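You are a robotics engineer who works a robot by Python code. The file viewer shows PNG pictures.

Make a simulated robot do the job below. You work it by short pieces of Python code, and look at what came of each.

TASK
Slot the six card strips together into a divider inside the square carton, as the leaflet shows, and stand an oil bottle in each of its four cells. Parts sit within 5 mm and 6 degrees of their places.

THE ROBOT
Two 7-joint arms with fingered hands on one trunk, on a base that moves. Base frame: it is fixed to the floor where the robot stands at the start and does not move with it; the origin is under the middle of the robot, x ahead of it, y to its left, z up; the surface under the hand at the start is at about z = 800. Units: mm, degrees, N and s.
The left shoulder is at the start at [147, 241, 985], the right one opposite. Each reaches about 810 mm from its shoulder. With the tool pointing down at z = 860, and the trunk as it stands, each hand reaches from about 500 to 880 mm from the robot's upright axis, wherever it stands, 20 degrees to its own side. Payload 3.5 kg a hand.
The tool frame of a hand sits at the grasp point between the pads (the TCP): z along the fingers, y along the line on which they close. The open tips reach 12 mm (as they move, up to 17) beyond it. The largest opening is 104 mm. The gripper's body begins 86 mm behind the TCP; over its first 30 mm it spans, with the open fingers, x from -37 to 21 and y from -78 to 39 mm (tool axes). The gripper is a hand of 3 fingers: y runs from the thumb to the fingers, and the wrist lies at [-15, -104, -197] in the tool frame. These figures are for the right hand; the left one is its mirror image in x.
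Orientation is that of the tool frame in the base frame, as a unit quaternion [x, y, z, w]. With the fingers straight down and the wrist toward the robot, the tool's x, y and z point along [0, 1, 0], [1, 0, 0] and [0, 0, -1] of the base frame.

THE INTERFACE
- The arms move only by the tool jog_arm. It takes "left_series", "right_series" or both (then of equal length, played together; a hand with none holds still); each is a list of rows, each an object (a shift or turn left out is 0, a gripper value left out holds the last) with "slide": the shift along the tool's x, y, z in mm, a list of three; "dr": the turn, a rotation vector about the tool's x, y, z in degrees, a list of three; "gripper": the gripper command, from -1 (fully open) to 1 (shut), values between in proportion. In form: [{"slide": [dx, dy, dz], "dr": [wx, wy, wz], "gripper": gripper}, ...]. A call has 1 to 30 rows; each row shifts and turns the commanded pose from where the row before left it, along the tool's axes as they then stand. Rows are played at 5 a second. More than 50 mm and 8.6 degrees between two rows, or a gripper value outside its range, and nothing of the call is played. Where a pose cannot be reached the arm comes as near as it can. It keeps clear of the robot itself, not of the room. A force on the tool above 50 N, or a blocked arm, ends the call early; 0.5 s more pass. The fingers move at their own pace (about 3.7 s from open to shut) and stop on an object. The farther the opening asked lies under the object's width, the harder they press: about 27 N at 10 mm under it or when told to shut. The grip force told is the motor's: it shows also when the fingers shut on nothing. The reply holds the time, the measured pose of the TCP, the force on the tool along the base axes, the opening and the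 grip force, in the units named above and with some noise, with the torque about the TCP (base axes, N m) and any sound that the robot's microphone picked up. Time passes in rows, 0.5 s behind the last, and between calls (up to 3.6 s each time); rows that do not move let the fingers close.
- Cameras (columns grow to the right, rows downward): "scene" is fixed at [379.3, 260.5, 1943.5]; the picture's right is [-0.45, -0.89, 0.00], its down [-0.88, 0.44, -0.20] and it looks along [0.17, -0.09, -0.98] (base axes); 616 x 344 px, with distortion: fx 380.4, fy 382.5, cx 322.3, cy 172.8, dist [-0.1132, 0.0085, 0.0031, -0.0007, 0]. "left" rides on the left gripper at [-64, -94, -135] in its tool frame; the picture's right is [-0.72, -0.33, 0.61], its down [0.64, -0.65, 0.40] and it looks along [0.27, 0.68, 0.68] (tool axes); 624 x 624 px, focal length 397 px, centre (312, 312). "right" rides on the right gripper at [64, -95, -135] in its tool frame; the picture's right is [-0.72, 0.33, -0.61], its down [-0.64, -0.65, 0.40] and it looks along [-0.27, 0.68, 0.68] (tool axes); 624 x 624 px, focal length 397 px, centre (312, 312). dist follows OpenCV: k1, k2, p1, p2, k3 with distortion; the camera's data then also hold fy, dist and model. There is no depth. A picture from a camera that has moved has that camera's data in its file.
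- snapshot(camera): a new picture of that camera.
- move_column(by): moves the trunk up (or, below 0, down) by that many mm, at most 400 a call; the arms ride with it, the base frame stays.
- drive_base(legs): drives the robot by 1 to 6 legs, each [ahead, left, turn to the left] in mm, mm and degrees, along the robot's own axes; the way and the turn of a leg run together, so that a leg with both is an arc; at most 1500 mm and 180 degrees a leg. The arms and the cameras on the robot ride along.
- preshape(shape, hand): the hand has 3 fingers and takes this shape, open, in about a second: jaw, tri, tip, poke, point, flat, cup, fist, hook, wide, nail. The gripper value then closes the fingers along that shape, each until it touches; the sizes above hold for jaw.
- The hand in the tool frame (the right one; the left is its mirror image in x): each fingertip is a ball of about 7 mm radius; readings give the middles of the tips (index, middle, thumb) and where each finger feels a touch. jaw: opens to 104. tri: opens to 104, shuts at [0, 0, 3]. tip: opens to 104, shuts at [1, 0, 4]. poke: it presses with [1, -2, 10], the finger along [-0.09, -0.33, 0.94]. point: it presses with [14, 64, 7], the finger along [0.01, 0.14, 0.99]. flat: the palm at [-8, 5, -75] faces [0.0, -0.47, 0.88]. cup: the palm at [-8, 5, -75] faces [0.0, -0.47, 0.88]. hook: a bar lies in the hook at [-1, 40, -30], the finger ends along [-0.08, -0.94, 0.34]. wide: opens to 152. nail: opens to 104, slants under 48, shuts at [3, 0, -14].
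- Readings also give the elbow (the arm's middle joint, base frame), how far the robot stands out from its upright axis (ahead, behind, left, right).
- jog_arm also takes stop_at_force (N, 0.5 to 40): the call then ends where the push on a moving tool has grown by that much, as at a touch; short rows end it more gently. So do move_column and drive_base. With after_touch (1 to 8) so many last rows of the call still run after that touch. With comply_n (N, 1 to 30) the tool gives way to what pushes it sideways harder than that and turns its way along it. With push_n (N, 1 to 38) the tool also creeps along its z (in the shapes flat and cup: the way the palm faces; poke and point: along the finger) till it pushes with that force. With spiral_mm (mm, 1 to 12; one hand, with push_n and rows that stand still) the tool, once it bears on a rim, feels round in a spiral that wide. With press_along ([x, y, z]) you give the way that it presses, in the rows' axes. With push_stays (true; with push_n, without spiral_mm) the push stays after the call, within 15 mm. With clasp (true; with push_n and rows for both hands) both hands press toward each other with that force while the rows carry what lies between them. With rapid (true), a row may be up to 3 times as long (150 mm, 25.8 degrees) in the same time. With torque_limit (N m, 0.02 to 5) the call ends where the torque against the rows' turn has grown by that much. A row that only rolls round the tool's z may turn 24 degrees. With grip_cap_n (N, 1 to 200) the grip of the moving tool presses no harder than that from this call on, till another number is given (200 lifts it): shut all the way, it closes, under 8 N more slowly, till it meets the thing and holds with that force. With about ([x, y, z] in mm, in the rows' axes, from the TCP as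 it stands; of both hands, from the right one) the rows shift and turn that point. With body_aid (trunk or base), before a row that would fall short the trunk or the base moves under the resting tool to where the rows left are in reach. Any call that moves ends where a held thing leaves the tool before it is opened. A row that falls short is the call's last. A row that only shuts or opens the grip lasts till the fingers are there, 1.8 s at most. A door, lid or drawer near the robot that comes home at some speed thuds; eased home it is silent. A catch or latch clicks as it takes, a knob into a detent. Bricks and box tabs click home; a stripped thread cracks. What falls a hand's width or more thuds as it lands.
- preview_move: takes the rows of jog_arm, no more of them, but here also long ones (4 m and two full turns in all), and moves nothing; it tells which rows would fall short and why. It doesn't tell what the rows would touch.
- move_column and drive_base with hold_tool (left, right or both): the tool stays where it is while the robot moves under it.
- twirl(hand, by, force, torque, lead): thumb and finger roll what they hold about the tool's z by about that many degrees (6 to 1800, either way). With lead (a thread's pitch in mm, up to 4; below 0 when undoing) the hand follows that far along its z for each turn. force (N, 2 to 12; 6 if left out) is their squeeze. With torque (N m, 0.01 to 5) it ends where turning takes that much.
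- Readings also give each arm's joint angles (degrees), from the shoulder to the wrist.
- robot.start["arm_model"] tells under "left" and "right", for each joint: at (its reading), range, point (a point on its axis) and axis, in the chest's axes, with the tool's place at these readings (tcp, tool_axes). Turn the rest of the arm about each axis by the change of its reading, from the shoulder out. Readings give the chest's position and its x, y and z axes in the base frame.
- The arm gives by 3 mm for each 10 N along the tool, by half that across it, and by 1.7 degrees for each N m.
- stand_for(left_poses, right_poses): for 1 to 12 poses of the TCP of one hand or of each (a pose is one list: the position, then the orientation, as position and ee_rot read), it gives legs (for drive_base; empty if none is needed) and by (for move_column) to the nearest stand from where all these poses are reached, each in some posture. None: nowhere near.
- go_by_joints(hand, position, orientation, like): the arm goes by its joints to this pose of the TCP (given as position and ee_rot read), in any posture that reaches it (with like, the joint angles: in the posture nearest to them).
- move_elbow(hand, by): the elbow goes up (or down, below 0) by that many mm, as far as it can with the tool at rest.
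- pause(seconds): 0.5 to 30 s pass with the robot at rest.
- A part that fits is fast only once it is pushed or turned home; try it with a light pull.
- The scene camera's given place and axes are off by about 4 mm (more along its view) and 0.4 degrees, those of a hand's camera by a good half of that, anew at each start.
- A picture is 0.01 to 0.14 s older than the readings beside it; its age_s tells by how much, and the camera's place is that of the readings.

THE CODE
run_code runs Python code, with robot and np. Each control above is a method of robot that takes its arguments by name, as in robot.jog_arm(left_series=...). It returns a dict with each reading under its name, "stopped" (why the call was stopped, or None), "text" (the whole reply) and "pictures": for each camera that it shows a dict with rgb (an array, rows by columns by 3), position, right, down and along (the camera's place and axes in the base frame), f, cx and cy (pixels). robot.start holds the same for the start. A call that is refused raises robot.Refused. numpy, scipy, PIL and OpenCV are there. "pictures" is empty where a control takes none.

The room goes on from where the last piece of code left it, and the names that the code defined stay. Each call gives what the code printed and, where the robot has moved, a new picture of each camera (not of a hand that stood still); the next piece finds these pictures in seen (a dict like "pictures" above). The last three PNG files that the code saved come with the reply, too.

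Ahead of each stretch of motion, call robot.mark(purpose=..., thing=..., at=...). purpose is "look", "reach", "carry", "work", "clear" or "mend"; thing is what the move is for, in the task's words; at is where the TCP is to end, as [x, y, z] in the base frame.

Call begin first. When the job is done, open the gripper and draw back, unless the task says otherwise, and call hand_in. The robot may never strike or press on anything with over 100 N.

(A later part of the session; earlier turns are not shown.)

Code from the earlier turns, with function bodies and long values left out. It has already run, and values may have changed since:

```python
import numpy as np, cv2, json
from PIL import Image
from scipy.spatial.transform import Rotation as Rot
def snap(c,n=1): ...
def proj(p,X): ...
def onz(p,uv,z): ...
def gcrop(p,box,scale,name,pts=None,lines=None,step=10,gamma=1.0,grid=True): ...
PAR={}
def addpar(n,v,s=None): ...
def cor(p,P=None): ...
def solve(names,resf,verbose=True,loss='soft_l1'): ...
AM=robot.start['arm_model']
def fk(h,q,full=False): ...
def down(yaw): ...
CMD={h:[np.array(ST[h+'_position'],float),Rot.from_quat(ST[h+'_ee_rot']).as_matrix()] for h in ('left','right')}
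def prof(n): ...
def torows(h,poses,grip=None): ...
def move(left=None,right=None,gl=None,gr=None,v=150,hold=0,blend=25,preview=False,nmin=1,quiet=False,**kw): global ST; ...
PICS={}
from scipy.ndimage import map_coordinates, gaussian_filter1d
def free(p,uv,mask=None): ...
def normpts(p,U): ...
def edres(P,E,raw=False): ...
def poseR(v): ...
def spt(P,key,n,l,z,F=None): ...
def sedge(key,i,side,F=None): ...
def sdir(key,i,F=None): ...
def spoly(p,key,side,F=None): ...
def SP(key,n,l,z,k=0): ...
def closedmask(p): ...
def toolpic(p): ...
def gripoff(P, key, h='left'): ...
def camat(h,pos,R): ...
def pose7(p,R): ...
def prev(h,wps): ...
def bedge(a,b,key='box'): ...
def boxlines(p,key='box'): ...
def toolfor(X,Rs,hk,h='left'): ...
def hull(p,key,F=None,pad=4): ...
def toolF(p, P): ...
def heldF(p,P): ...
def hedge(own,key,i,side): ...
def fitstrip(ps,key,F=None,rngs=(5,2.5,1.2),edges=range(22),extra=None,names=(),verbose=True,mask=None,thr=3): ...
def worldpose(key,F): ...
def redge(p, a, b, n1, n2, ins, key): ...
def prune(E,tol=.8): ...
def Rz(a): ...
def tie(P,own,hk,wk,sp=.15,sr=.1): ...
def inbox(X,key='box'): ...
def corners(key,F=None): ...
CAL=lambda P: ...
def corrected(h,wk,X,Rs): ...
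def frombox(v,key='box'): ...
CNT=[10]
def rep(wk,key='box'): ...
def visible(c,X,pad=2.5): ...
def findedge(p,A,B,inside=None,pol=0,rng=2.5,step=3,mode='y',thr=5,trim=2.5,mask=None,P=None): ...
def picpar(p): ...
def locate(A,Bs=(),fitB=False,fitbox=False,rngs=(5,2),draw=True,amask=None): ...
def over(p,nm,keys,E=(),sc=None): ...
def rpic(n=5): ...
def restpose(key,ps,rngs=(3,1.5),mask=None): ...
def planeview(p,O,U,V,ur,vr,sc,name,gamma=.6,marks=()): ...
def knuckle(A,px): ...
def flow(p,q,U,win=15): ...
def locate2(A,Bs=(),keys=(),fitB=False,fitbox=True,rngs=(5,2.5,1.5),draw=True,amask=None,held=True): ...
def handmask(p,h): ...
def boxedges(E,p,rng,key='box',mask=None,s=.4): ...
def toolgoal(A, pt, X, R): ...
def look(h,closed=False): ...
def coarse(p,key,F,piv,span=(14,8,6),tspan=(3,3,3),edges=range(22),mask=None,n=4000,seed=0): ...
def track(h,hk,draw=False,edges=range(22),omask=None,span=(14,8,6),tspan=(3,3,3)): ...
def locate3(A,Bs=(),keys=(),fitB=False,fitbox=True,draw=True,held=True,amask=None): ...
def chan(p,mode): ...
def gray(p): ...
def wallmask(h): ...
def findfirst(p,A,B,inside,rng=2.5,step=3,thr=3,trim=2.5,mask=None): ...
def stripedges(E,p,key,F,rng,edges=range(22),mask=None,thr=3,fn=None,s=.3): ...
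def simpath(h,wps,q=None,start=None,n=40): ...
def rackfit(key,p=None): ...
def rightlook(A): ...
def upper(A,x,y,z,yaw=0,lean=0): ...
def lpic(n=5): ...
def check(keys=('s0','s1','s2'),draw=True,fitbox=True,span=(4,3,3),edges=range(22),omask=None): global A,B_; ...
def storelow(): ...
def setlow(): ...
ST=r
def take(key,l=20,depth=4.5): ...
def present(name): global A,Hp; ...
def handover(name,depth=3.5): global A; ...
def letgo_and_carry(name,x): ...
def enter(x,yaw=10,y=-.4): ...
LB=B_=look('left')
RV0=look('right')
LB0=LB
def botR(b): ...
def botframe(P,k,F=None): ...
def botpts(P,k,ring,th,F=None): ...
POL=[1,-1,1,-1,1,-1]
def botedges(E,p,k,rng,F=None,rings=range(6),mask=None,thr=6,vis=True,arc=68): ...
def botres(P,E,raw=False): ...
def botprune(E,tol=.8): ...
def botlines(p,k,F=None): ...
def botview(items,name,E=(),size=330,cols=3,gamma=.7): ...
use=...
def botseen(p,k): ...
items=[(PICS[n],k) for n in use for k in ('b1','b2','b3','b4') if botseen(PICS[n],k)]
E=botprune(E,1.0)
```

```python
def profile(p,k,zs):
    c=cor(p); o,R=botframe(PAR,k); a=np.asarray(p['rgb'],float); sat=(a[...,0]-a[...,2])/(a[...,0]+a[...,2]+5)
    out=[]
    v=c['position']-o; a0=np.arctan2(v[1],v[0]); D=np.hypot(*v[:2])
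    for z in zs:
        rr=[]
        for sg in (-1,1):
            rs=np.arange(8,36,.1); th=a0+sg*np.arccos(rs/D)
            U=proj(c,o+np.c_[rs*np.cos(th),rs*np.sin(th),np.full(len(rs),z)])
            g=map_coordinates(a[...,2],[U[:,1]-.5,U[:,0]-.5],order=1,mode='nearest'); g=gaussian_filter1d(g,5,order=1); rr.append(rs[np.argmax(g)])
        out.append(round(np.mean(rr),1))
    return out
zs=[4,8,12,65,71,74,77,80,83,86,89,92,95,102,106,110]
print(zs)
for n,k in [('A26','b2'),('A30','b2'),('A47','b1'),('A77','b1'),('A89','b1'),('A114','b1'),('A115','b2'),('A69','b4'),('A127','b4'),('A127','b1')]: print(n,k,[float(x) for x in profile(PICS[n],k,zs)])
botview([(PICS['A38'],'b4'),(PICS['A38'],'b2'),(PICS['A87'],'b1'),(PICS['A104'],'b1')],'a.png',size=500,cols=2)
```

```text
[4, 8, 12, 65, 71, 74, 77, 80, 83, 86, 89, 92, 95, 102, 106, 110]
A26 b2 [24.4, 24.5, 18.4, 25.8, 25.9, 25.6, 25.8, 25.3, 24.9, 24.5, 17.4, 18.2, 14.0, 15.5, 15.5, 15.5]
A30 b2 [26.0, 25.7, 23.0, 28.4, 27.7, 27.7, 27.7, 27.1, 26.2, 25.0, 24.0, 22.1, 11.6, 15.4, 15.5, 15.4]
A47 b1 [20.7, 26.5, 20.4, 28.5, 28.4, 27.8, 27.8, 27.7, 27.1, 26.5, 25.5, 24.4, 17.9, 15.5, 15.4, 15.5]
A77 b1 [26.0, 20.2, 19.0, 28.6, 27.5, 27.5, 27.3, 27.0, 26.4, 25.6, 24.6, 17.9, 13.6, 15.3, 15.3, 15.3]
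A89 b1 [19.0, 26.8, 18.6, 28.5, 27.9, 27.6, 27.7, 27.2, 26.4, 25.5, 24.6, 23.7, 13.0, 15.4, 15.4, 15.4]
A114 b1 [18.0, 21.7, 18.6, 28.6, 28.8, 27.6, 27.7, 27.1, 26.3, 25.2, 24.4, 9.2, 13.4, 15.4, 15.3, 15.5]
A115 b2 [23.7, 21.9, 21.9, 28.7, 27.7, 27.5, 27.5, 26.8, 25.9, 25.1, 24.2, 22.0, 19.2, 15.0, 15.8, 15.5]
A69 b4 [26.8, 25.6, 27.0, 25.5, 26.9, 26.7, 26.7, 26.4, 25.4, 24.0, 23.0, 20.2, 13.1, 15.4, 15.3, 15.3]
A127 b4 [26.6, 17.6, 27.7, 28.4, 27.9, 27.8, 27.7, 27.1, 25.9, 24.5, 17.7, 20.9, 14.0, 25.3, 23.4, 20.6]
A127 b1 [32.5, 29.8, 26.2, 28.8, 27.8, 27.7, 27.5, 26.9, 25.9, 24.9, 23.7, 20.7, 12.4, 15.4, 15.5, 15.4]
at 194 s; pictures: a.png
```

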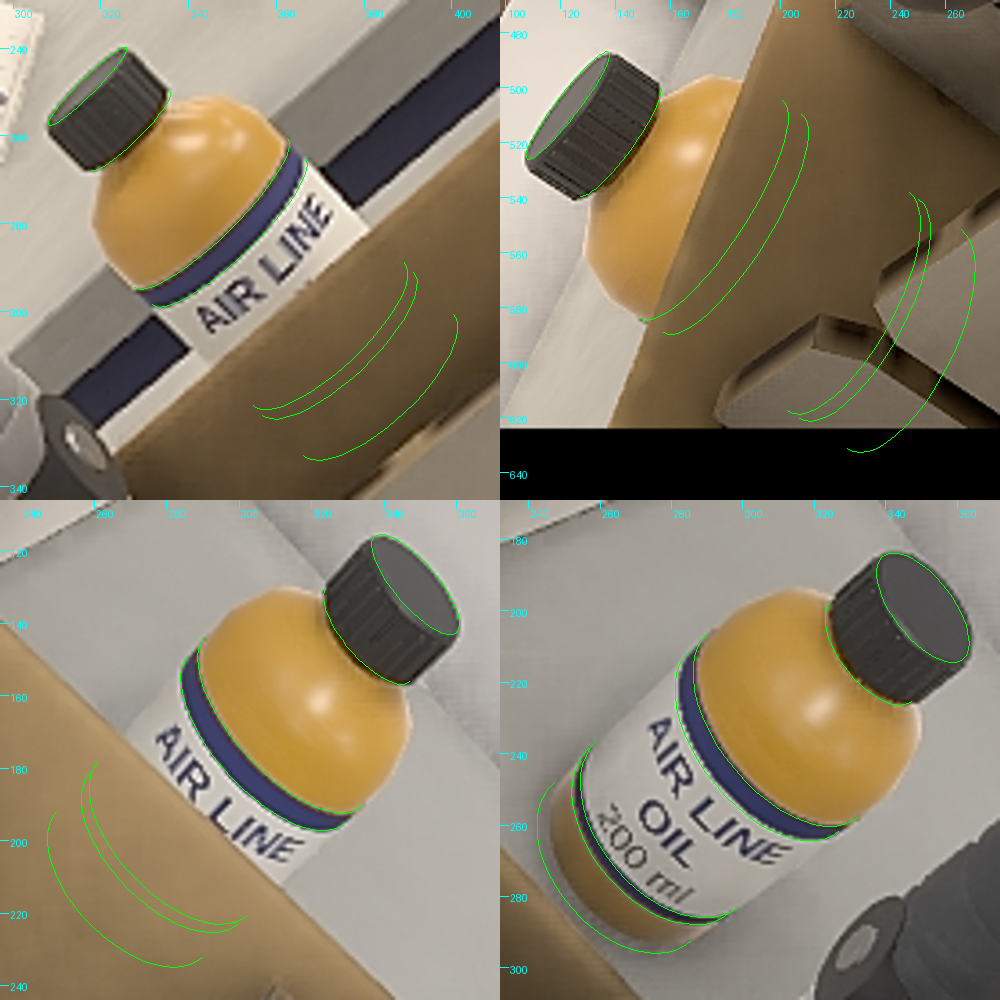

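```python
ST=robot.pause(seconds=.5) if False else ST
S=snap('scene') if False else seen['scene']; S=dict(S); S['cam']='scene'
print('leaflet foot right',onz(cor(S),(335,92),801),' left',onz(cor(S),(203,105),801))
def cell(i,j,z): return frombox([32.65*i-.5,32.65*j-.6,z])
YR=29
q=None; st=None
seq=[('b1',(1,1)),('b2',(1,-1)),('b4',(-1,-1))]
cp=np.array(ST['chest position']); cR=np.array(ST['chest axes']).T
cur=list(CMD['right'])
for k,c_ in seq:
    g=np.r_[PAR[k],914.5]; R=down(YR)
    for w in ([(g+[0,0,45],R),(g,R)],[(g+[0,0,150],R),(cell(*c_,250),R)],[(cell(*c_,118),R)],[(cell(*c_,160),R)]):
        q=simpath('right',w,q,cur); cur=w[-1]; print('   ',k,'elbow',cp+cR@fk('right',q,True)[2][3])
print(AM['right']['range'])
```

```text
leaflet foot right [805.7   8.8 801. ]  left [963.  409.8 801. ]
right end [ 105.1   17.9  -98.4   54.9  -89.2   49.1 -170.1] min margin 1
    b1 elbow [ 452.9 -286.5 1129. ]
right end [ 127.1   26.8  -94.4  106.8  -96.4   67.7 -123.8] min margin -4
    b1 elbow [ 413.6 -330.9 1235.1]
right end [ 113.2   26.9 -102.8  112.8 -118.    60.8 -112.6] min margin 31
    b1 elbow [ 434.9 -332.  1165.7]
right end [ 116.7   27.4  -98.7  112.2 -111.4   63.8 -116.2] min margin 31
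    b1 elbow [ 430.1 -334.2 1184.4]
right end [ 106.7   45.9  -98.2   86.4  -95.1   49.3 -165.4] min margin 6
    b2 elbow [ 387.2 -417.6 1131.9]
right end [ 125.3   39.4  -90.9  116.7  -96.3   70.5 -127. ] min margin 2
    b2 elbow [ 388.2 -389.8 1216.5]
right end [ 110.3   40.3  -99.6  122.9 -119.5   62.8 -117.2] min margin 21
    b2 elbow [ 403.8 -394.2 1148.4]
right end [ 114.4   40.5  -95.6  122.3 -111.9   65.8 -120.3] min margin 21
    b2 elbow [ 400.  -394.9 1167.7]
right end [ 111.7  106.2  -98.9  127.6  -86.5   55.4 -189. ] min margin -17
    b4 elbow [ 102.  -518.1 1102.6]
right end [ 122.3   37.5  -82.4  127.9  -98.1   79.1 -114.5] min margin -17
    b4 elbow [ 396.7 -381.5 1210.1]
right end [ 107.6   37.9  -96.   134.7 -124.1   72.7 -105.4] min margin 9
    b4 elbow [ 412.  -383.4 1139.4]
right end [ 113.1   38.1  -91.8  134.  -115.1   74.1 -107.7] min margin 9
    b4 elbow [ 407.7 -384.3 1165.3]
[[-66.0, 170.0], [-23.0, 147.0], [-147.0, 147.0], [2.0, 144.0], [-164.0, 164.0], [-115.0, 115.0], [-172.0, 172.0]]
at 194 s; pictures: none, as the robot has not moved
```

```python
import io,contextlib
q0=np.array([114.4,40.5,-95.6,122.3,-111.9,65.8,-120.3])
for k in ('b1','b2','b4'):
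    for y in (-30,-15,-5,5,15):
        g=np.r_[PAR[k],914.5]; R=down(y); print(k,y,end=' ')
        q=simpath('right',[(g+[0,0,45],R),(g,R)],q0,(cell(1,-1,160),down(29)))
        if k=='b4':
            print('      ',end=''); simpath('right',[(g+[0,0,145],R),(cell(-1,-1,250),down(29))],q,(g,R))
```

```text
b1 -30 right end [ 106.1    4.  -101.4   48.9 -116.    75.9  -99.6] min margin 23
b1 -15 right end [ 106.2   10.4 -100.3   57.  -115.6   68.3 -110.7] min margin 23
b1 -5 right end [ 105.9   13.6  -99.4   59.7 -113.7   62.9 -120.5] min margin 23
b1 5 right end [ 105.4   16.1  -98.2   60.5 -110.    58.  -132.3] min margin 23
b1 15 right end [ 104.5   17.7  -96.5   59.5 -104.4   54.  -146.5] min margin 23
b2 -30 right end [ 109.5   34.2 -102.1   90.  -121.    80.6  -89.5] min margin 22
b2 -15 right end [ 108.8   39.  -100.8   92.9 -121.    71.6 -103.8] min margin 22
b2 -5 right end [ 108.1   41.8  -99.9   93.5 -119.    65.3 -114.8] min margin 22
b2 5 right end [ 107.5   43.9  -99.    92.8 -114.9   59.4 -127.4] min margin 22
b2 15 right end [ 106.7   45.4  -98.    90.9 -108.5   54.4 -142. ] min margin 22
b4 -30 right end [ 111.7   97.7 -100.6  144.5 -127.6   82.7 -100.9] min margin -1
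      right end [ 120.8   37.3  -80.8  127.9  -98.6   80.3 -114.7] min margin -0
b4 -15 right end [ 111.6  103.2  -99.8  142.5 -122.8   70.9 -120.6] min margin 1
      right end [ 120.4   37.2  -80.3  127.9  -98.7   80.7 -114.8] min margin 2
b4 -5 right end [ 111.6  105.7  -99.4  140.1 -116.9   64.1 -135. ] min margin 2
      right end [ 120.2   37.2  -80.1  127.9  -98.8   80.8 -114.8] min margin 4
b4 5 right end [ 111.5  107.1  -99.   137.  -109.1   59.  -150.4] min margin 4
      right end [ 120.4   37.2  -80.3  127.9  -98.7   80.7 -114.8] min margin 6
b4 15 right end [ 111.4  107.4  -98.8  133.3  -99.9   56.  -166.5] min margin 5
      right end [ 120.9   37.3  -80.8  127.9  -98.6   80.3 -114.7] min margin 5
at 194 s; pictures: none, as the robot has not moved
```

```python
def botgrasp(k,h,yaw,z=914.8):
    R=down(yaw); c=np.array([-2.0 if h=='right' else 2.0,.8,0]); return np.r_[PAR[k][:2],z]-R@c,R
g,R=botgrasp('b1','right',5)
w=[(g+[-12,3,48],R),(g+[0,0,22],R),(g,R)]
t=robot.preview_move(right_series=torows('right',w))['text']; print(t); assert t.startswith('every')
robot.mark(purpose='reach',thing='first oil bottle',at=g.tolist())
r=move(right=w[:2],gr=46,v=140,blend=20)
def botcheck(k,h,draw='a.png'):
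    p=look(h); addpar('tmp',np.r_[PAR[k][:2],PAR['zt'][0],0,0],[3,3,1.0,.1,.1])
    for rng in (5,3,1.5):
        E=[]; botedges(E,p,'tmp',rng,vis=False,thr=8); solve(['tmp'],lambda P:botres(P,E),verbose=False)
    E=botprune(E); solve(['tmp'],lambda P:botres(P,E),verbose=False)
    o,Rt=toolF(p,PAR); top=Rt.T@(PAR['tmp'][:3]+[0,0,116]-o)
    print('cap top in tool',np.round(top,1),'expected',np.round(CMD[h][1].T@(np.r_[PAR[k][:2],PAR['zt'][0]+116]-CMD[h][0]),1),'rms',np.std(np.concatenate(botres(PAR,E,True))).round(2))
    if draw: botview([(p,'tmp')],draw,E,size=700)
    return top
top=botcheck('b1','right')
```

```text
every row is in reach
right fingertips at the last pose, as now bent (base frame): [[787.0, -72.0, 911.0], [789.0, -89.0, 911.0], [765.0, -81.0, 912.0]]
t 197.2 stopped None {}
right [776.9 -78.3 936.4] dp [ 0.5  0.2 -0.4] drot [0.07, 0.25, 0.11] F [0.5, -0.4, -0.8] T [-0.02, -0.02, 0.03] w 44.9 gf 0.0 [[6.2, 30.1, 4.2], [-11.1, 29.6, 3.9], [0.0, -31.2, 2.8]] {} q [110.5, 15.3, -104.3, 60.6, -103.3, 56.5, -132.1]
cap top in tool [-0.5 -0.  20.2] expected [-2.   0.8 19.6] rms 0.25
at 197 s; pictures: scene, right, a.png
```

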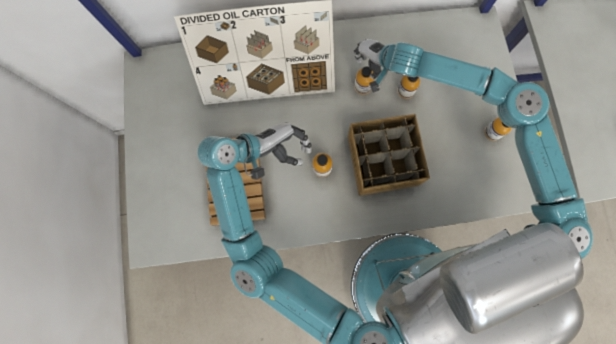

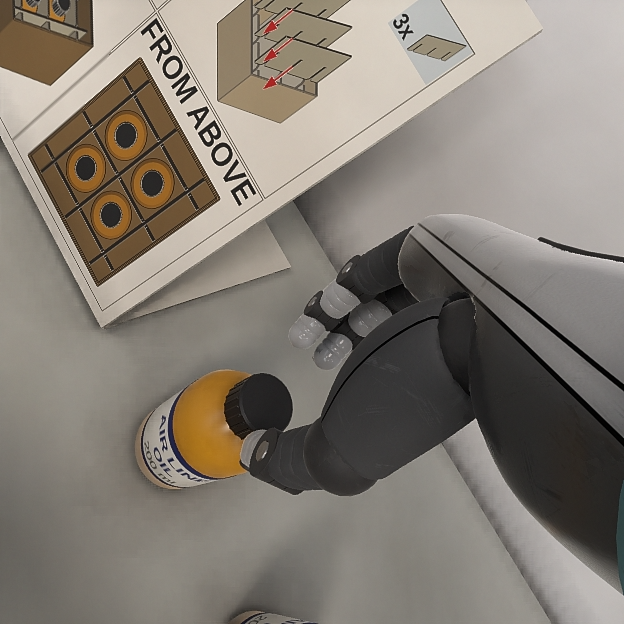

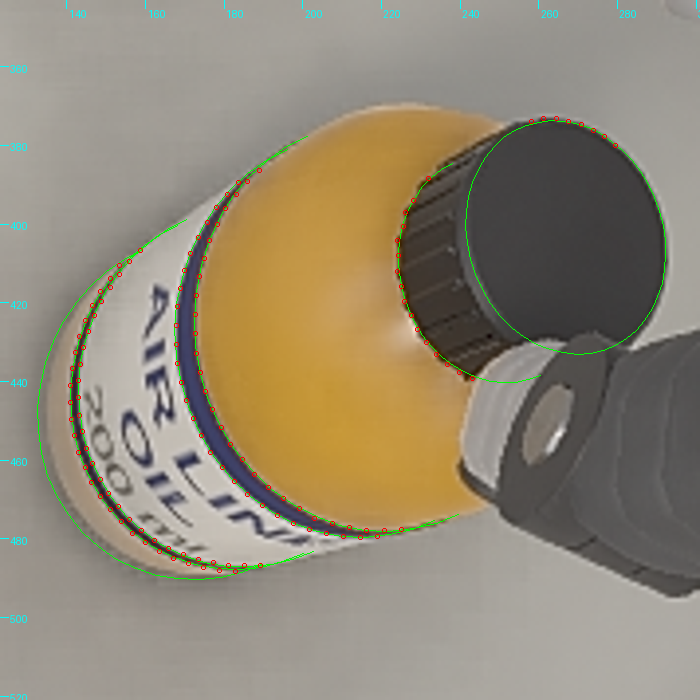

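```python
def botgrip(h,top,name,cap=15):
    R=CMD[h][1]; g=CMD[h][0]+R@(top-np.array([-1.8 if h=='right' else 1.8,.5,-2.3]))
    robot.mark(purpose='reach',thing=name,at=g.tolist())
    kw=lambda w,gg:{h:w,('gr' if h=='right' else 'gl'):gg}
    r=move(**kw([(g,None)],41),v=50,quiet=True); assert r['stopped'] is None
    r=move(**kw([(g,None)],0),hold=1,grip_cap_n=cap); assert r['stopped'] is None and r[h+'_grasp_force']>8
def inhand(h,k0=None,draw=None,rngs=(5,3,1.5)):
    p=look(h); T=toolpic(p); n='i'+str(CNT[0]); addpar(n,PAR[k0] if k0 else [-1.8 if h=='right' else 1.8,.5,8.7,0,0],[3,3,3,5,5])
    for rng in rngs:
        E=[]; botedges(E,T,n,rng,F='tool',thr=8); solve([n],lambda P:botres(P,E),verbose=False)
    E=botprune(E); solve([n],lambda P:botres(P,E),verbose=False)
    print('in hand',np.round(PAR[n],2).tolist(),'n',sum(len(e[4]) for e in E),'rms',np.std(np.concatenate(botres(PAR,E,True))).round(2))
    if draw: botview([(T,n,'tool')],draw,E,size=700)
    p['hk']=n; p['E']=E; p['T']=T; return p
botgrip('right',top,'first oil bottle')
A=inhand('right',draw='a.png')
```

```text
t 200.1 stopped None {}
right [776.6 -77.8 914.6] dp [ 0.9 -0.6  0.3] drot [0.0, 0.0, -0.06] F [-1.5, 0.8, 0.4] T [0.03, -0.01, 0.03] w 22.2 gf 10.1 [[6.3, 17.1, 3.5], [-12.0, 15.6, 3.7], [-0.4, -20.9, 2.8]] {'right_mean force': [0.04, -0.05, 0.14], 'right_touch': [[4.4, 13.3, 3.3], [-9.6, 12.3, 3.7], [-0.7, -16.7, 3.8]]} q [108.6, 15.3, -105.3, 61.1, -105.2, 54.6, -130.3]
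in hand [-1.03, 0.61, 9.97, 0.23, -0.26] n 121 rms 0.17
at 200 s; pictures: scene, right, a.png
```

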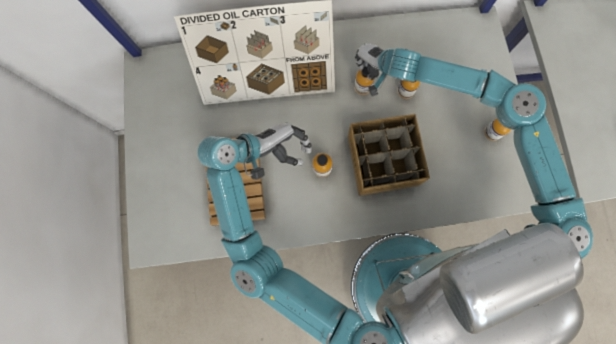

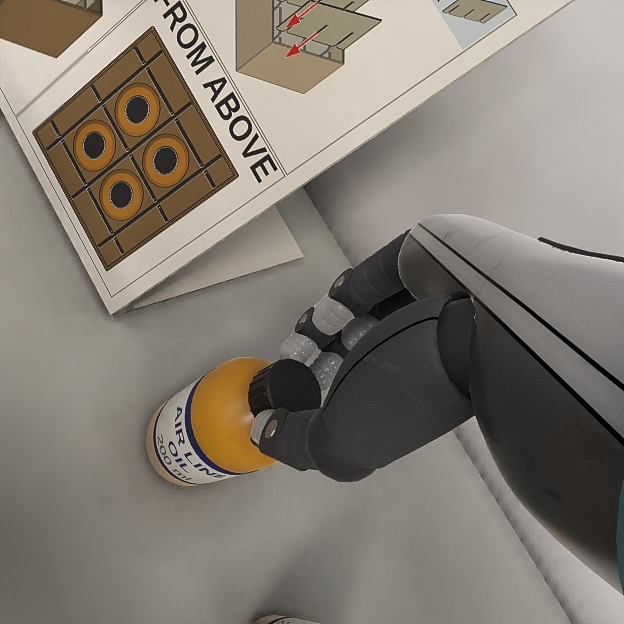

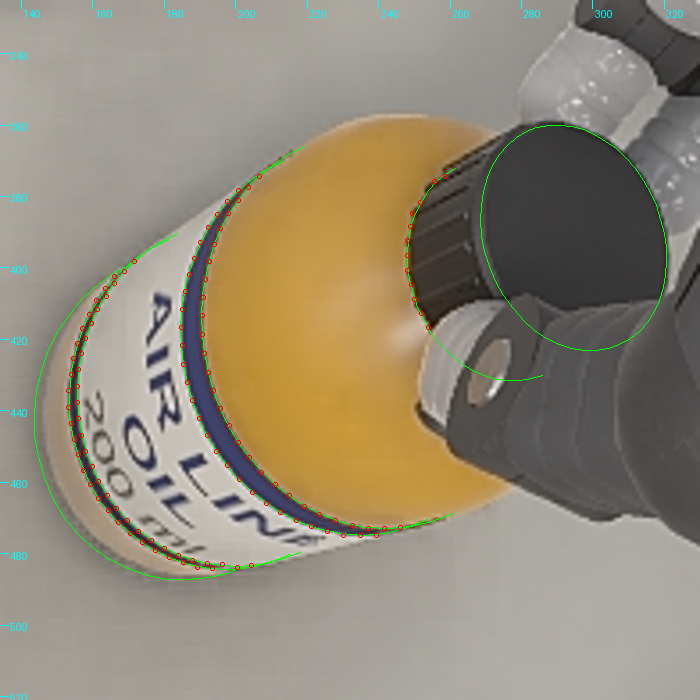

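```python
def botlift(h,name,ij,yaw,zb=131,via=None):
    global A
    o,Rb=botframe(PAR,A['hk'],'tool'); R=down(yaw); tgt=cell(*ij,zb)-R@o-[0,0,.5]
    robot.mark(purpose='carry',thing=name,at=(tgt-[0,0,zb-4.2]).tolist())
    p0=CMD[h][0].copy(); z0=PAR[A['hk']][2]
    w=[(np.r_[p0[:2],tgt[2]+14],CMD[h][1])]+([via] if via else [])+[(tgt+[0,0,14],R),(tgt,R)]
    t=robot.preview_move(**{h+'_series':torows(h,w)})['text']; assert t.startswith('every'),t
    r=move(**{h:[(p0+[0,0,12],None)]},v=40); A=inhand(h,A['hk'])
    assert r['stopped'] is None and abs(PAR[A['hk']][2]-z0)<2 and np.abs(PAR[A['hk']][3:]).max()<5
    r=move(**{h:w},v=130,blend=25); assert r['stopped'] is None
    A=inhand(h,A['hk'],draw='c.png')
botlift('right','first oil bottle',(1,1),29)
```

```text
t 200.9 stopped None {}
right [776.1 -76.7 926.8] dp [0.4 0.5 0.5] drot [0.0, 0.0, -0.06] F [1.0, 0.2, -1.3] T [0.02, 0.0, -0.01] w 22.3 gf 15.1 [[6.3, 17.1, 3.5], [-11.1, 16.0, 4.0], [-0.4, -20.9, 2.8]] {'right_touch': [[5.2, 11.8, 4.1], [-8.0, 11.8, 3.7], [-1.2, -15.9, 3.8]]} q [109.6, 15.3, -104.7, 60.9, -104.4, 55.6, -131.0]
in hand [-0.71, 0.35, 9.89, 0.26, -0.27] n 121 rms 0.18
t 204.9 stopped None {}
right [ 573.6    1.8 1045.6] dp [-1.3 -0.1 -1.1] drot [-0.06, -0.1, -0.18] F [0.7, 0.5, -2.7] T [0.01, 0.04, 0.02] w 21.3 gf 15.1 [[6.3, 17.1, 3.5], [-11.1, 16.0, 4.0], [-0.4, -20.9, 2.8]] {'right_touch': [[5.3, 11.8, 4.2], [-9.0, 12.1, 4.0], [-0.9, -15.7, 1.7]]} q [128.3, 26.9, -96.5, 107.8, -96.4, 66.1, -122.6]
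in hand [-1.06, 0.33, 9.83, 0.04, -0.03] n 120 rms 0.18
at 205 s; pictures: scene, right, c.png
```

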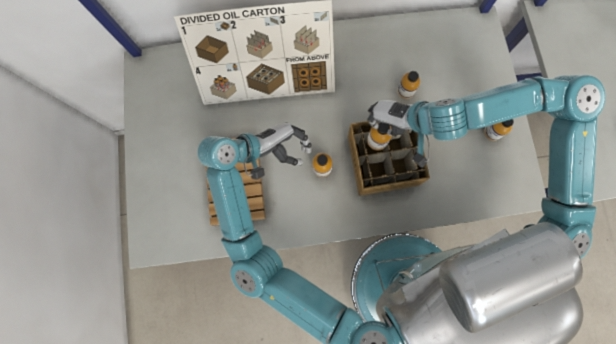

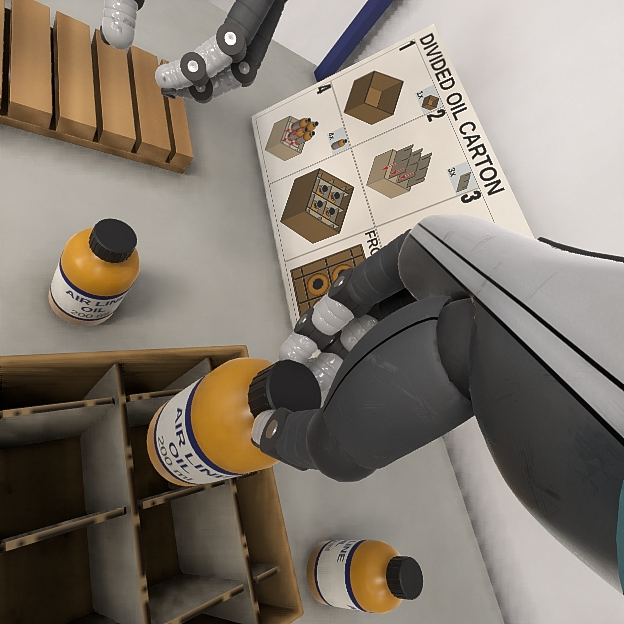

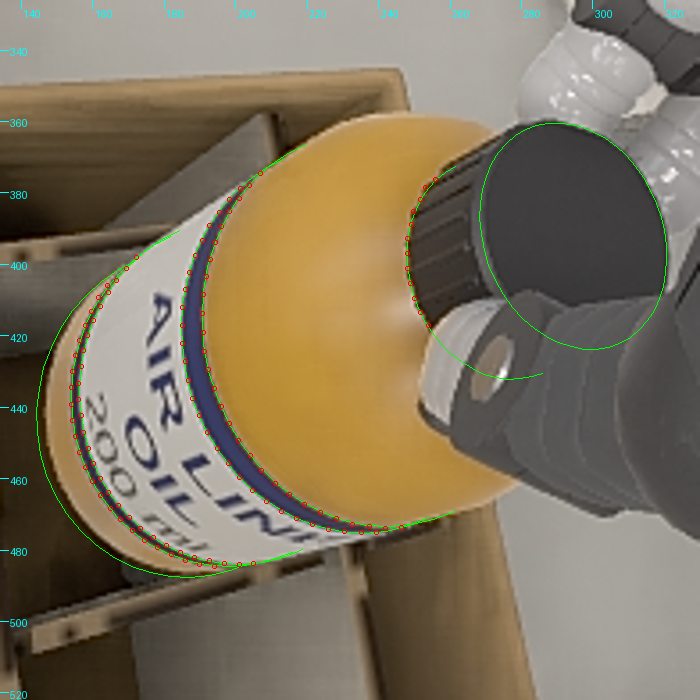

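```python
def botmask(p,k,pad=4):
    c=cor(p); o,R=botframe(PAR,k); th=np.linspace(0,2*np.pi,24)
    X=np.vstack([o+np.c_[(r+pad)*np.cos(th),(r+pad)*np.sin(th),np.full(24,z)]@R.T for r,z in ((28,-pad),(28,80),(22,93),(15,116+pad))])
    X=X[(X-c['position'])@c['along']>20]
    return [cv2.convexHull(np.float32(proj(c,X)))[:,0]] if len(X)>3 else []
PLACED=[]
def botrep(k):
    o,R=botframe(PAR,k); b=inbox(o); t=inbox(o+116*R[:,2]); print(k,'base',np.round(b,1).tolist(),'top',np.round(t,1).tolist(),'tilt %.2f'%np.degrees(np.arccos(R[2,2])))
def botlocate(A,Bs=(),fitB=False,draw=True,fitbox=True,keys=()):
    wk='w'+A['hk']; A['wk']=wk
    def frompic(P):
        o,Rt=toolF(A,P); ob,Rb=botframe(P,A['hk'],'tool'); a=Rt@Rb[:,2]; return np.r_[o+Rt@ob,np.degrees([-a[1],a[0]])]
    addpar(wk,frompic(PAR)); b0=PAR['box'].copy()
    names=[A['id'],A['hk'],wk]+(['box'] if fitbox else [])+([b['id'] for b in Bs] if fitB else [])
    def res(P):
        r=[edres(P,E),botres(P,EB+A['E']),(P['box']-b0)/[1.5,1.5,.7],(P[wk]-frompic(P))/[.25,.25,.25,.1,.1]]
        return np.concatenate(r)
    for rng in (6,3.5,2,None):
        if rng:
            E=[];EB=[]; boxedges(E,A,rng,mask=botmask(A,wk)+sum([botmask(A,k) for k in PLACED],[]))
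            for b in Bs:
                m=handmask(b,A['cam']); boxedges(E,b,min(rng,3.5),mask=m+botmask(b,wk)); botedges(EB,b,wk,min(rng,3.5),mask=m,thr=10,rings=range(1,6))
        else: E=prune(E,.8); EB=botprune(EB) if EB else []
        solve(names,res,verbose=False)
    print('pic',np.round(PAR[A['id']],2).tolist(),'box',np.round(PAR['box'],2).tolist(),'rms',np.std(np.concatenate(edres(PAR,E,True))).round(2),'in hand',np.round(PAR[A['hk']],2).tolist(),'tool-cmd',np.round(toolF(A,PAR)[0]-CMD[A['cam']][0],1))
    botrep(wk); setlow()
    if draw:
        for p,nm in zip([A]+list(Bs),['a.png','b.png']):
            c=cor(p); L=botlines(p,wk)+[proj(c,[cell(i,j,115.1)+Rz(PAR['box'][2])@[30.65*a,30.65*b_,0] for a,b_ in((1,1),(1,-1),(-1,-1),(-1,1),(1,1))]) for i in(1,-1) for j in(1,-1)]
            L.append(proj(c,[frombox([94.5*a,94.5*b_,125]) for a,b_ in((1,1),(1,-1),(-1,-1),(-1,1),(1,1))]))
            U=np.vstack(L); lo=np.clip(U.min(0)-10,0,624).astype(int); hi=np.clip(U.max(0)+10,0,624).astype(int)
            pts=[e[2] for e in E if e[0] is p]+[e[4][:,1:3] for e in EB if e[0] is p]
            gcrop(p,(*lo,*hi),950/(hi-lo).max(),nm,lines=L,pts=np.vstack(pts),gamma=.7,step=20)
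botlocate(A,[],draw=False,fitbox=False)
B_=lpic(); botlocate(A,[B_])
```

```text
pic [0.98, -0.41, -0.86, -0.05, 0.1, 0.03] box [534.9, -19.16, -17.8] rms 0.15 in hand [-1.06, 0.33, 9.83, 0.04, -0.03] tool-cmd [-0.5 -1.8  1. ]
wi132 base [32.8, 29.7, 131.6] top [32.8, 29.9, 247.6] tilt 0.09
pic [1.08, -0.32, -0.97, 0.0, 0.04, 0.05] box [534.66, -18.87, -17.74] rms 0.13 in hand [-1.02, 0.18, 9.58, -0.03, -0.05] tool-cmd [-0.6 -1.7  1. ]
wi132 base [32.8, 29.8, 132.0] top [32.9, 29.7, 248.0] tilt 0.08
at 205 s; pictures: a.png, b.png
```

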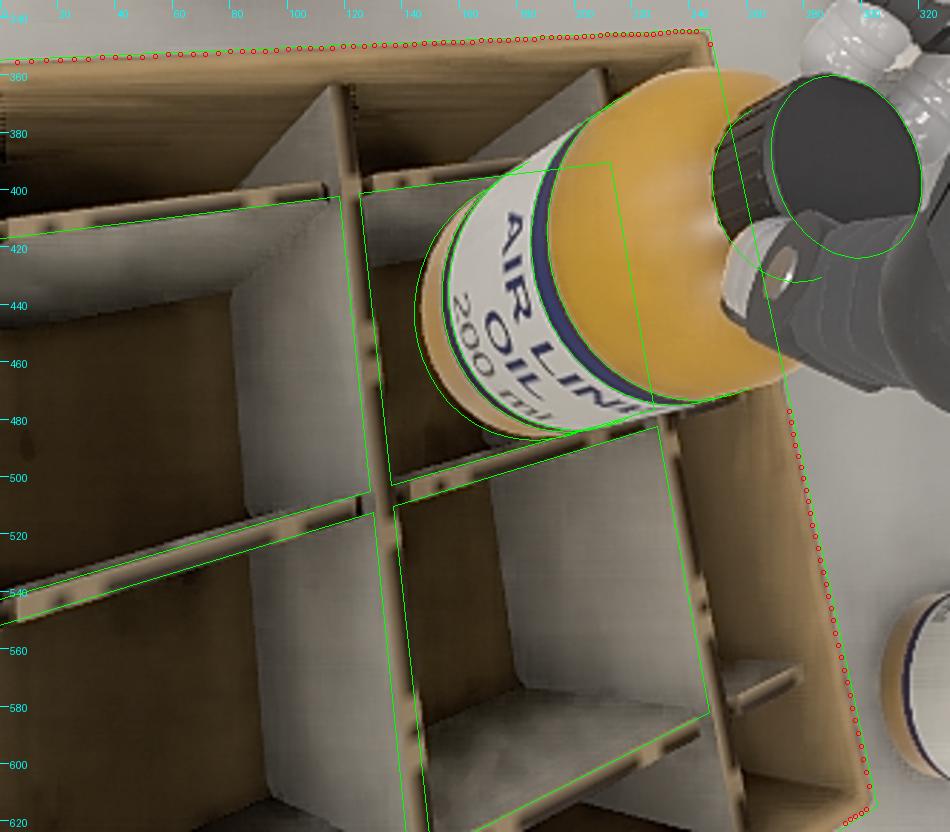

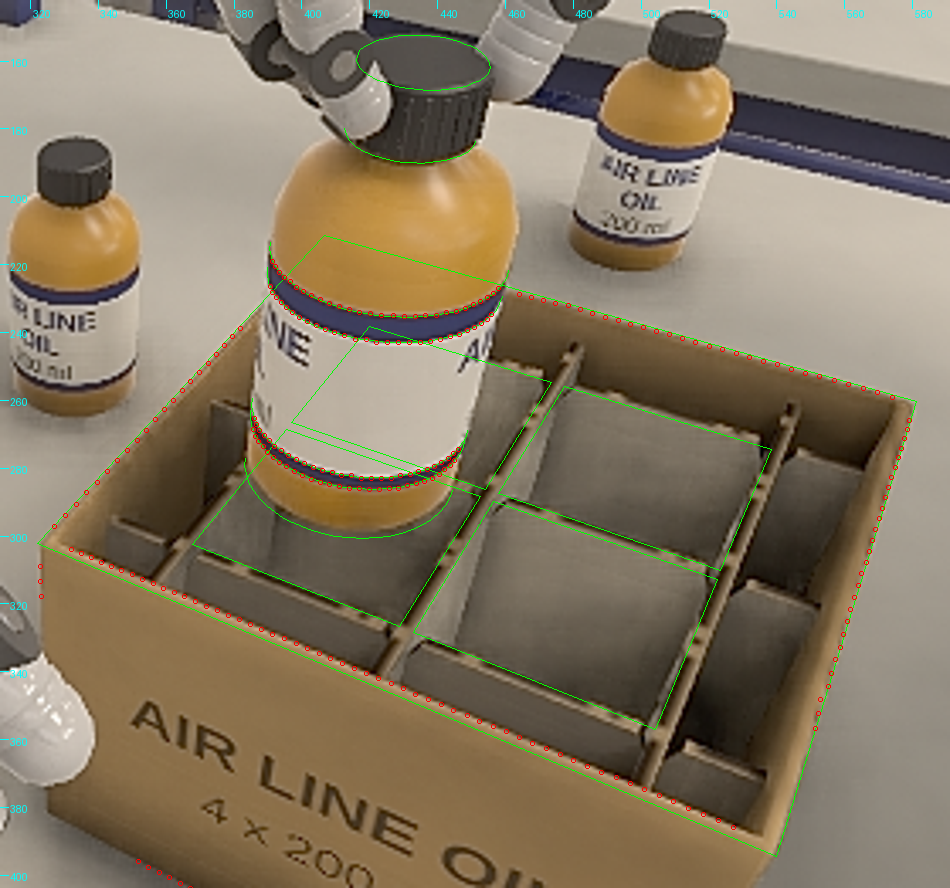

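```python
def cell(i,j,z): return frombox([32.65*i-.35,32.65*j-.35,z])
def botgoal(A,ij,z):
    h=A['cam']; o,R=botframe(PAR,A['wk']); dR=R.T
    return cell(*ij,z)+dR@(CMD[h][0]-o),dR@CMD[h][1]
r=move(right=[botgoal(A,(1,1),122),botgoal(A,(1,1),11)],v=25,blend=4,stop_at_force=2.5,hold=0)
A=inhand('right',A['hk']) if False else A
B_=lpic(); gcrop(B_,(330,200,530,380),5,'a.png',gamma=.7)
```

```text
t 210.8 stopped None {}
right [575.6   3.7 923.7] dp [ 0.5 -0.9 -2. ] drot [-0.02, 0.08, -0.18] F [0.3, -0.2, -2.4] T [-0.02, -0.03, 0.02] w 21.3 gf 15.0 [[6.3, 17.1, 3.5], [-11.1, 16.0, 4.0], [-0.4, -20.9, 2.8]] {'right_touch': [[5.1, 11.8, 3.6], [-9.7, 11.9, 4.1], [-1.1, -16.0, 3.1]]} q [116.6, 25.7, -105.6, 112.6, -116.3, 58.8, -111.0]
at 211 s; pictures: scene, right, a.png
```

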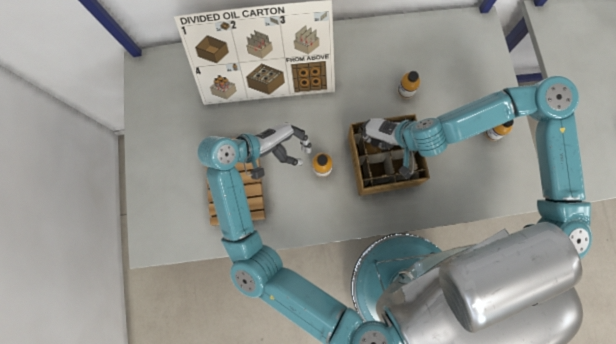

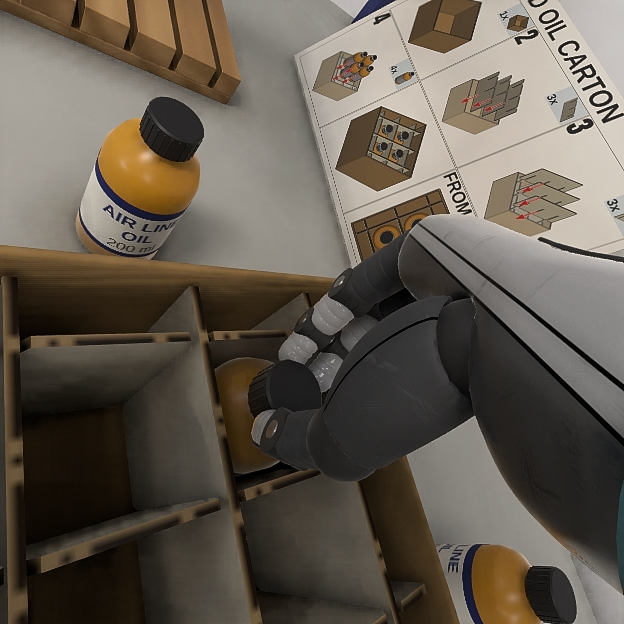

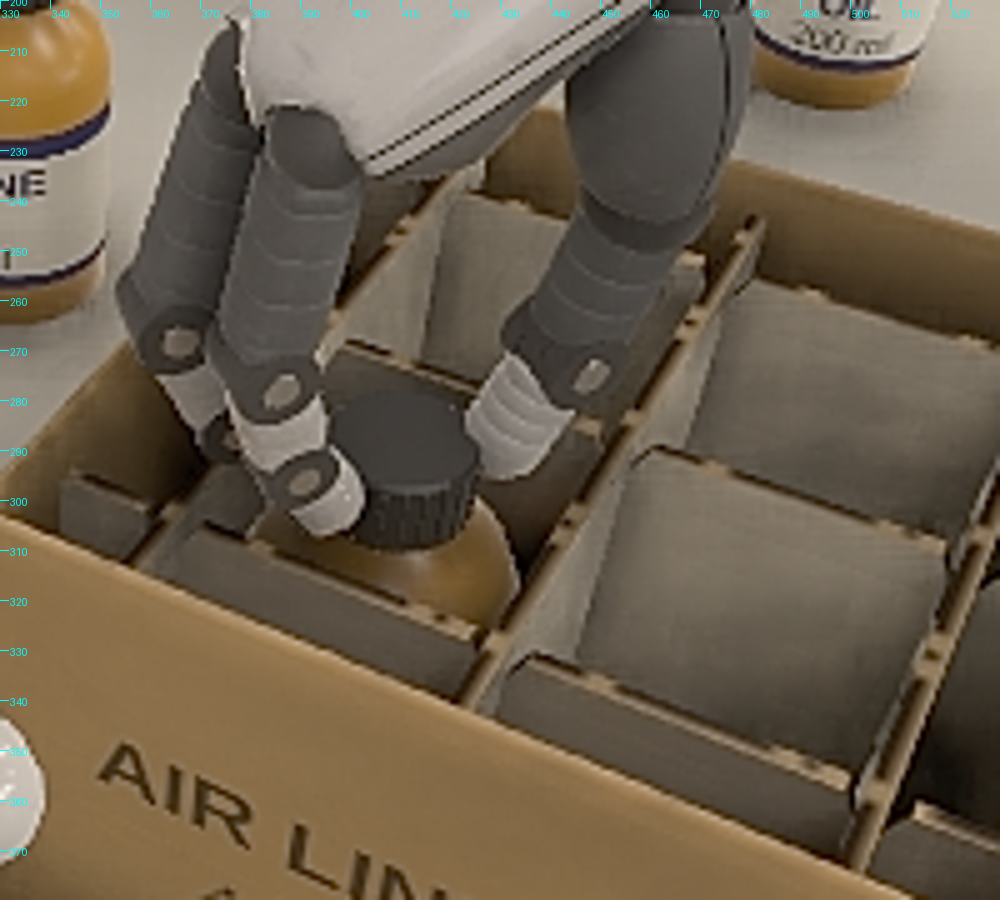

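```python
c0=CMD['right'][0].copy()
r=move(right=[(c0+[0,0,-7.2],None)],v=10,stop_at_force=2,hold=3); print(r['text'][:600])
```

```text
t 212.8 stopped stopped in row 7 (right hand): the force on the tool changed by as much as was asked; the commanded pose now lies on the row's line, as far along as the tool got {}
right [575.8   4.4 918.7] dp [0. 0. 0.] drot [0.0, 0.0, 0.0] F [0.3, 0.0, -1.9] T [0.02, 0.0, -0.03] w 21.5 gf 14.7 [[6.3, 17.1, 3.5], [-11.1, 16.0, 4.0], [-0.4, -20.9, 2.8]] {'right_touch': [[5.4, 13.1, 3.5], [-7.6, 12.4, 3.6], [-1.6, -15.6, 3.5]]} q [116.0, 25.6, -105.9, 112.5, -117.1, 58.6, -110.7]
t: 212.8
left_position: [605.9, 207.2, 1030.4]
left_ee_rot: [0.9, 0.287, -0.313, 0.099]
left_contact_force: [0.1, -0.3, 0.3]
left_ft_torque: [0.0, -0.04, 0.01]
left_grip_width: 19.1
left_grasp_force: 0.0
left_shape: jaw
left_fingertips: [[-5.4, 15.8, 4.6], [11.1, 16.3, 4.4], [-0.7, -17.4, 3.2]]
left_joint angles: [82.5, 35.1, -37.5, 68.7, 106.7, -98.9, -6.6]
left_elbow: [407.4, 419.8, 1050.4]
right_position: [575.8, 4.4, 918.7]
right_ee_rot: [0.509, 0.861, 0.0, 0.001]
right_contact_force: [0.3, 0.0, -1.9]
right_ft_torque: [0.02, 0.0, -0.03]
right_grip_width: 21.5
right_grasp_force: 14.7
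right_
at 213 s; pictures: scene, right
```

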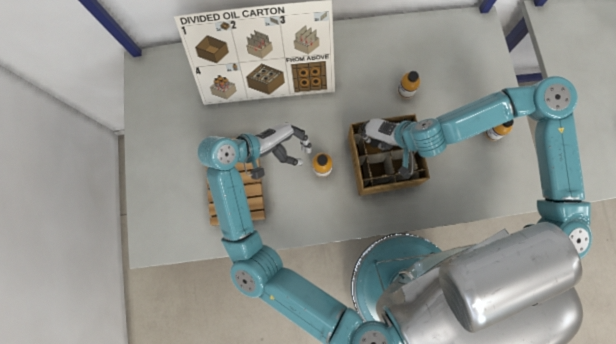

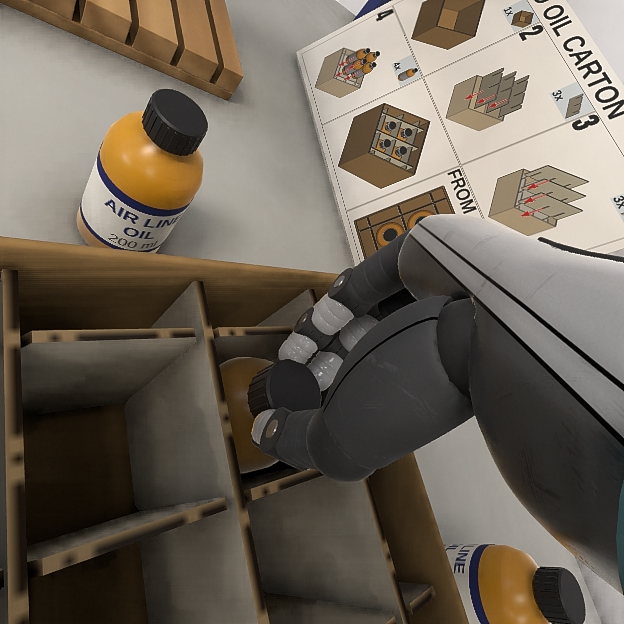

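```python
def botrelease(h,name):
    p=CMD[h][0].copy(); kw=lambda w,gg:{h:w,('gr' if h=='right' else 'gl'):gg}
    robot.mark(purpose='clear',thing=name,at=(p+[0,0,25]).tolist())
    r=move(**kw([(p,None)],29)); assert r[h+'_grasp_force']<2 and r[h+'_grip_width']>26
    r=move(**{h:[(p+[0,0,25],None)]},v=60,quiet=True); assert r['stopped'] is None
def botreach(h,k,yaw,name,via=None):
    g,R=botgrasp(k,h,yaw); p=CMD[h][0]; d=g-p; d[2]=0; d/=np.linalg.norm(d)
    w=[(np.r_[p[:2],max(p[2],965)]+12*d,CMD[h][1])]+([via] if via else [])+[(g-12*d+[0,0,50],R),(g+[0,0,22],R),(g,R)]
    t=robot.preview_move(**{h+'_series':torows(h,w)})['text']; assert t.startswith('every'),t
    robot.mark(purpose='reach',thing=name,at=g.tolist())
    r=move(**{h:w[:-1],('gr' if h=='right' else 'gl'):46},v=140,blend=20); assert r['stopped'] is None
    return botcheck(k,h)
botrelease('right','first oil bottle')
addpar('p1',np.r_[cell(1,1,4.2),0,0],[3,3,1,.5,.5]); PLACED.append('p1')
top=botreach('right','b2',5,'second oil bottle')
B_=lpic(); gcrop(B_,(310,190,600,400),3.4,'b.png',gamma=.7,lines=botlines(B_,'p1')[:2])
```

```text
t 213.9 stopped None {}
right [575.7   4.4 918.8] dp [-0.1  0.   0.1] drot [-0.0, 0.0, 0.0] F [-0.4, 0.1, 0.1] T [-0.03, 0.01, 0.0] w 28.3 gf 0.0 [[5.8, 19.4, 3.8], [-10.1, 19.0, 4.5], [-0.3, -24.3, 2.5]] {'right_mean force': [-0.22, 0.22, -0.69]} q [116.0, 25.6, -105.9, 112.5, -117.1, 58.6, -110.7]
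t 218.2 stopped None {}
right [ 701.  -195.   936.2] dp [-0.2  0.1 -0.6] drot [0.07, 0.25, 0.27] F [-0.3, -0.3, -0.3] T [0.0, 0.0, 0.02] w 44.0 gf 0.1 [[6.9, 28.9, 4.1], [-10.8, 29.8, 4.0], [-0.6, -30.1, 3.0]] {} q [116.1, 42.8, -107.2, 92.8, -108.7, 56.8, -127.0]
cap top in tool [-0.6  0.3 20.5] expected [-2.   0.8 19.6] rms 0.23
at 218 s; pictures: scene, right, a.png, b.png
```

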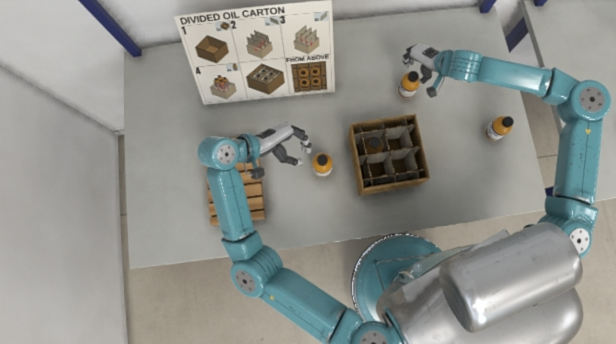

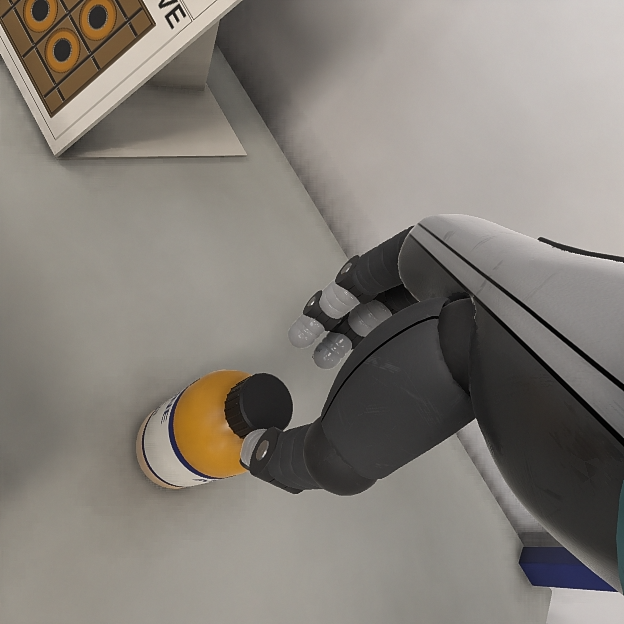

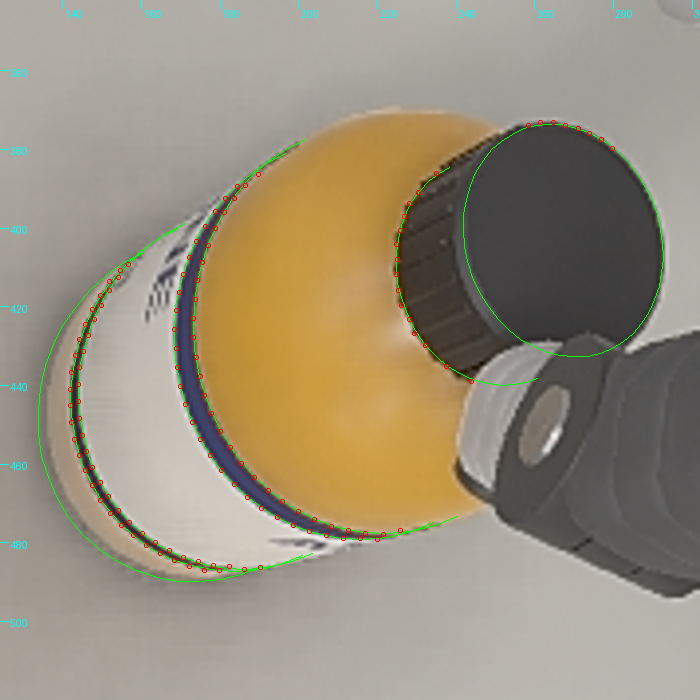

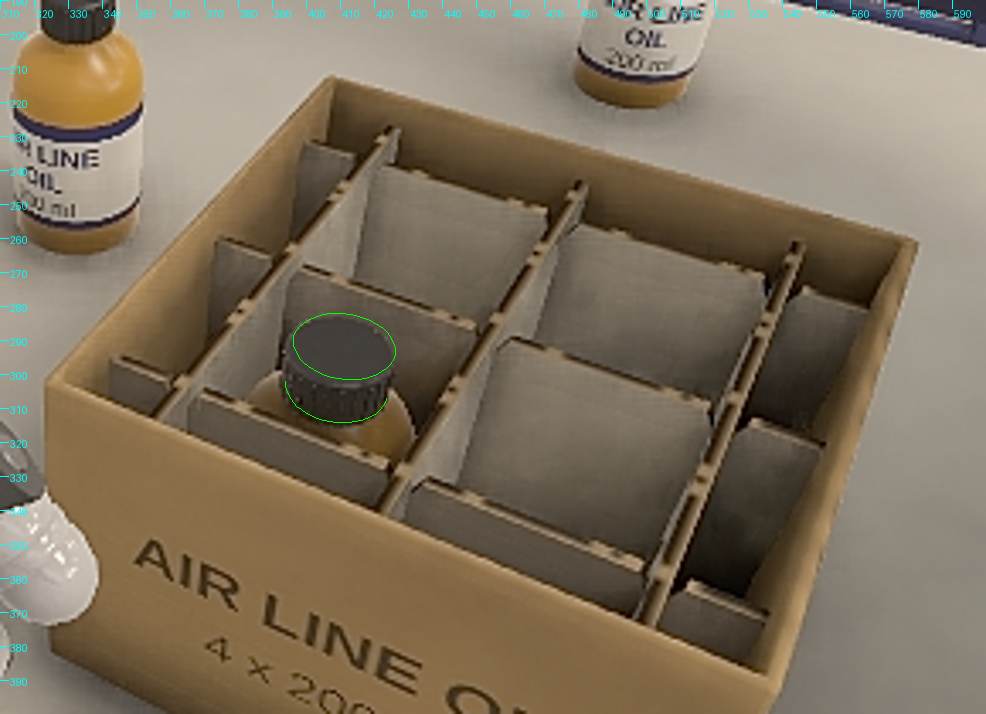

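```python
botgrip('right',top,'second oil bottle')
A=inhand('right'); assert np.abs(PAR[A['hk']][3:]).max()<3 and PAR[A['hk']][2]<11.5 and len(ST['right_touch'])==3
botlift('right','second oil bottle',(1,-1),29)
B_=lpic(); botlocate(A,[B_])
```

```text
t 220.9 stopped None {}
right [ 700.6 -193.3  914.2] dp [-0.3  0.6  0.2] drot [0.07, 0.25, 0.27] F [0.0, -0.5, 0.5] T [0.02, 0.03, 0.0] w 23.3 gf 10.6 [[6.1, 16.0, 4.0], [-11.2, 17.1, 3.8], [1.1, -21.0, 3.4]] {'right_mean force': [0.16, 0.0, 0.15], 'right_touch': [[3.8, 12.3, 4.3], [-9.0, 13.1, 3.7], [-0.7, -15.8, 3.4]]} q [113.6, 42.6, -108.0, 93.1, -111.7, 54.9, -124.9]
in hand [-2.17, 0.44, 8.43, -0.2, 0.12] n 121 rms 0.17
t 221.8 stopped None {}
right [ 701.3 -193.   925.5] dp [ 0.4  0.9 -0.5] drot [0.07, 0.25, 0.27] F [0.0, -0.9, -2.2] T [0.01, 0.0, 0.02] w 22.5 gf 14.7 [[6.1, 16.0, 4.0], [-11.2, 17.1, 3.8], [-0.1, -21.0, 2.9]] {'right_touch': [[3.1, 11.8, 3.7], [-9.3, 12.7, 3.8], [-0.8, -16.4, 2.7]]} q [114.8, 42.8, -107.3, 93.1, -110.2, 56.1, -125.9]
in hand [-2.2, 0.61, 9.17, -0.07, -0.62] n 120 rms 0.16
t 225.8 stopped None {}
right [ 553.4  -58.6 1045.9] dp [-0.1 -0.2  0.8] drot [0.06, 0.1, -0.08] F [0.2, 0.0, -1.9] T [-0.01, 0.02, 0.04] w 20.8 gf 14.8 [[6.1, 16.0, 4.0], [-11.2, 17.1, 3.8], [-0.4, -19.4, 2.6]] {'right_touch': [[4.1, 11.8, 4.2], [-9.1, 12.4, 3.9], [-1.1, -14.3, 2.6]]} q [130.9, 38.9, -97.8, 117.6, -94.5, 65.6, -125.3]
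in hand [-2.3, 0.57, 8.77, 0.12, -0.39] n 120 rms 0.21
pic [1.04, -0.19, -0.86, -0.0, -0.01, 0.05] box [534.66, -18.97, -17.74] rms 0.18 in hand [-2.2, 0.38, 8.4, 0.05, -0.39] tool-cmd [ 0.1 -0.5  1. ]
wi139 base [31.2, -33.1, 131.6] top [32.2, -33.6, 247.6] tilt 0.59
at 226 s; pictures: scene, right, c.png, a.png, b.png
```

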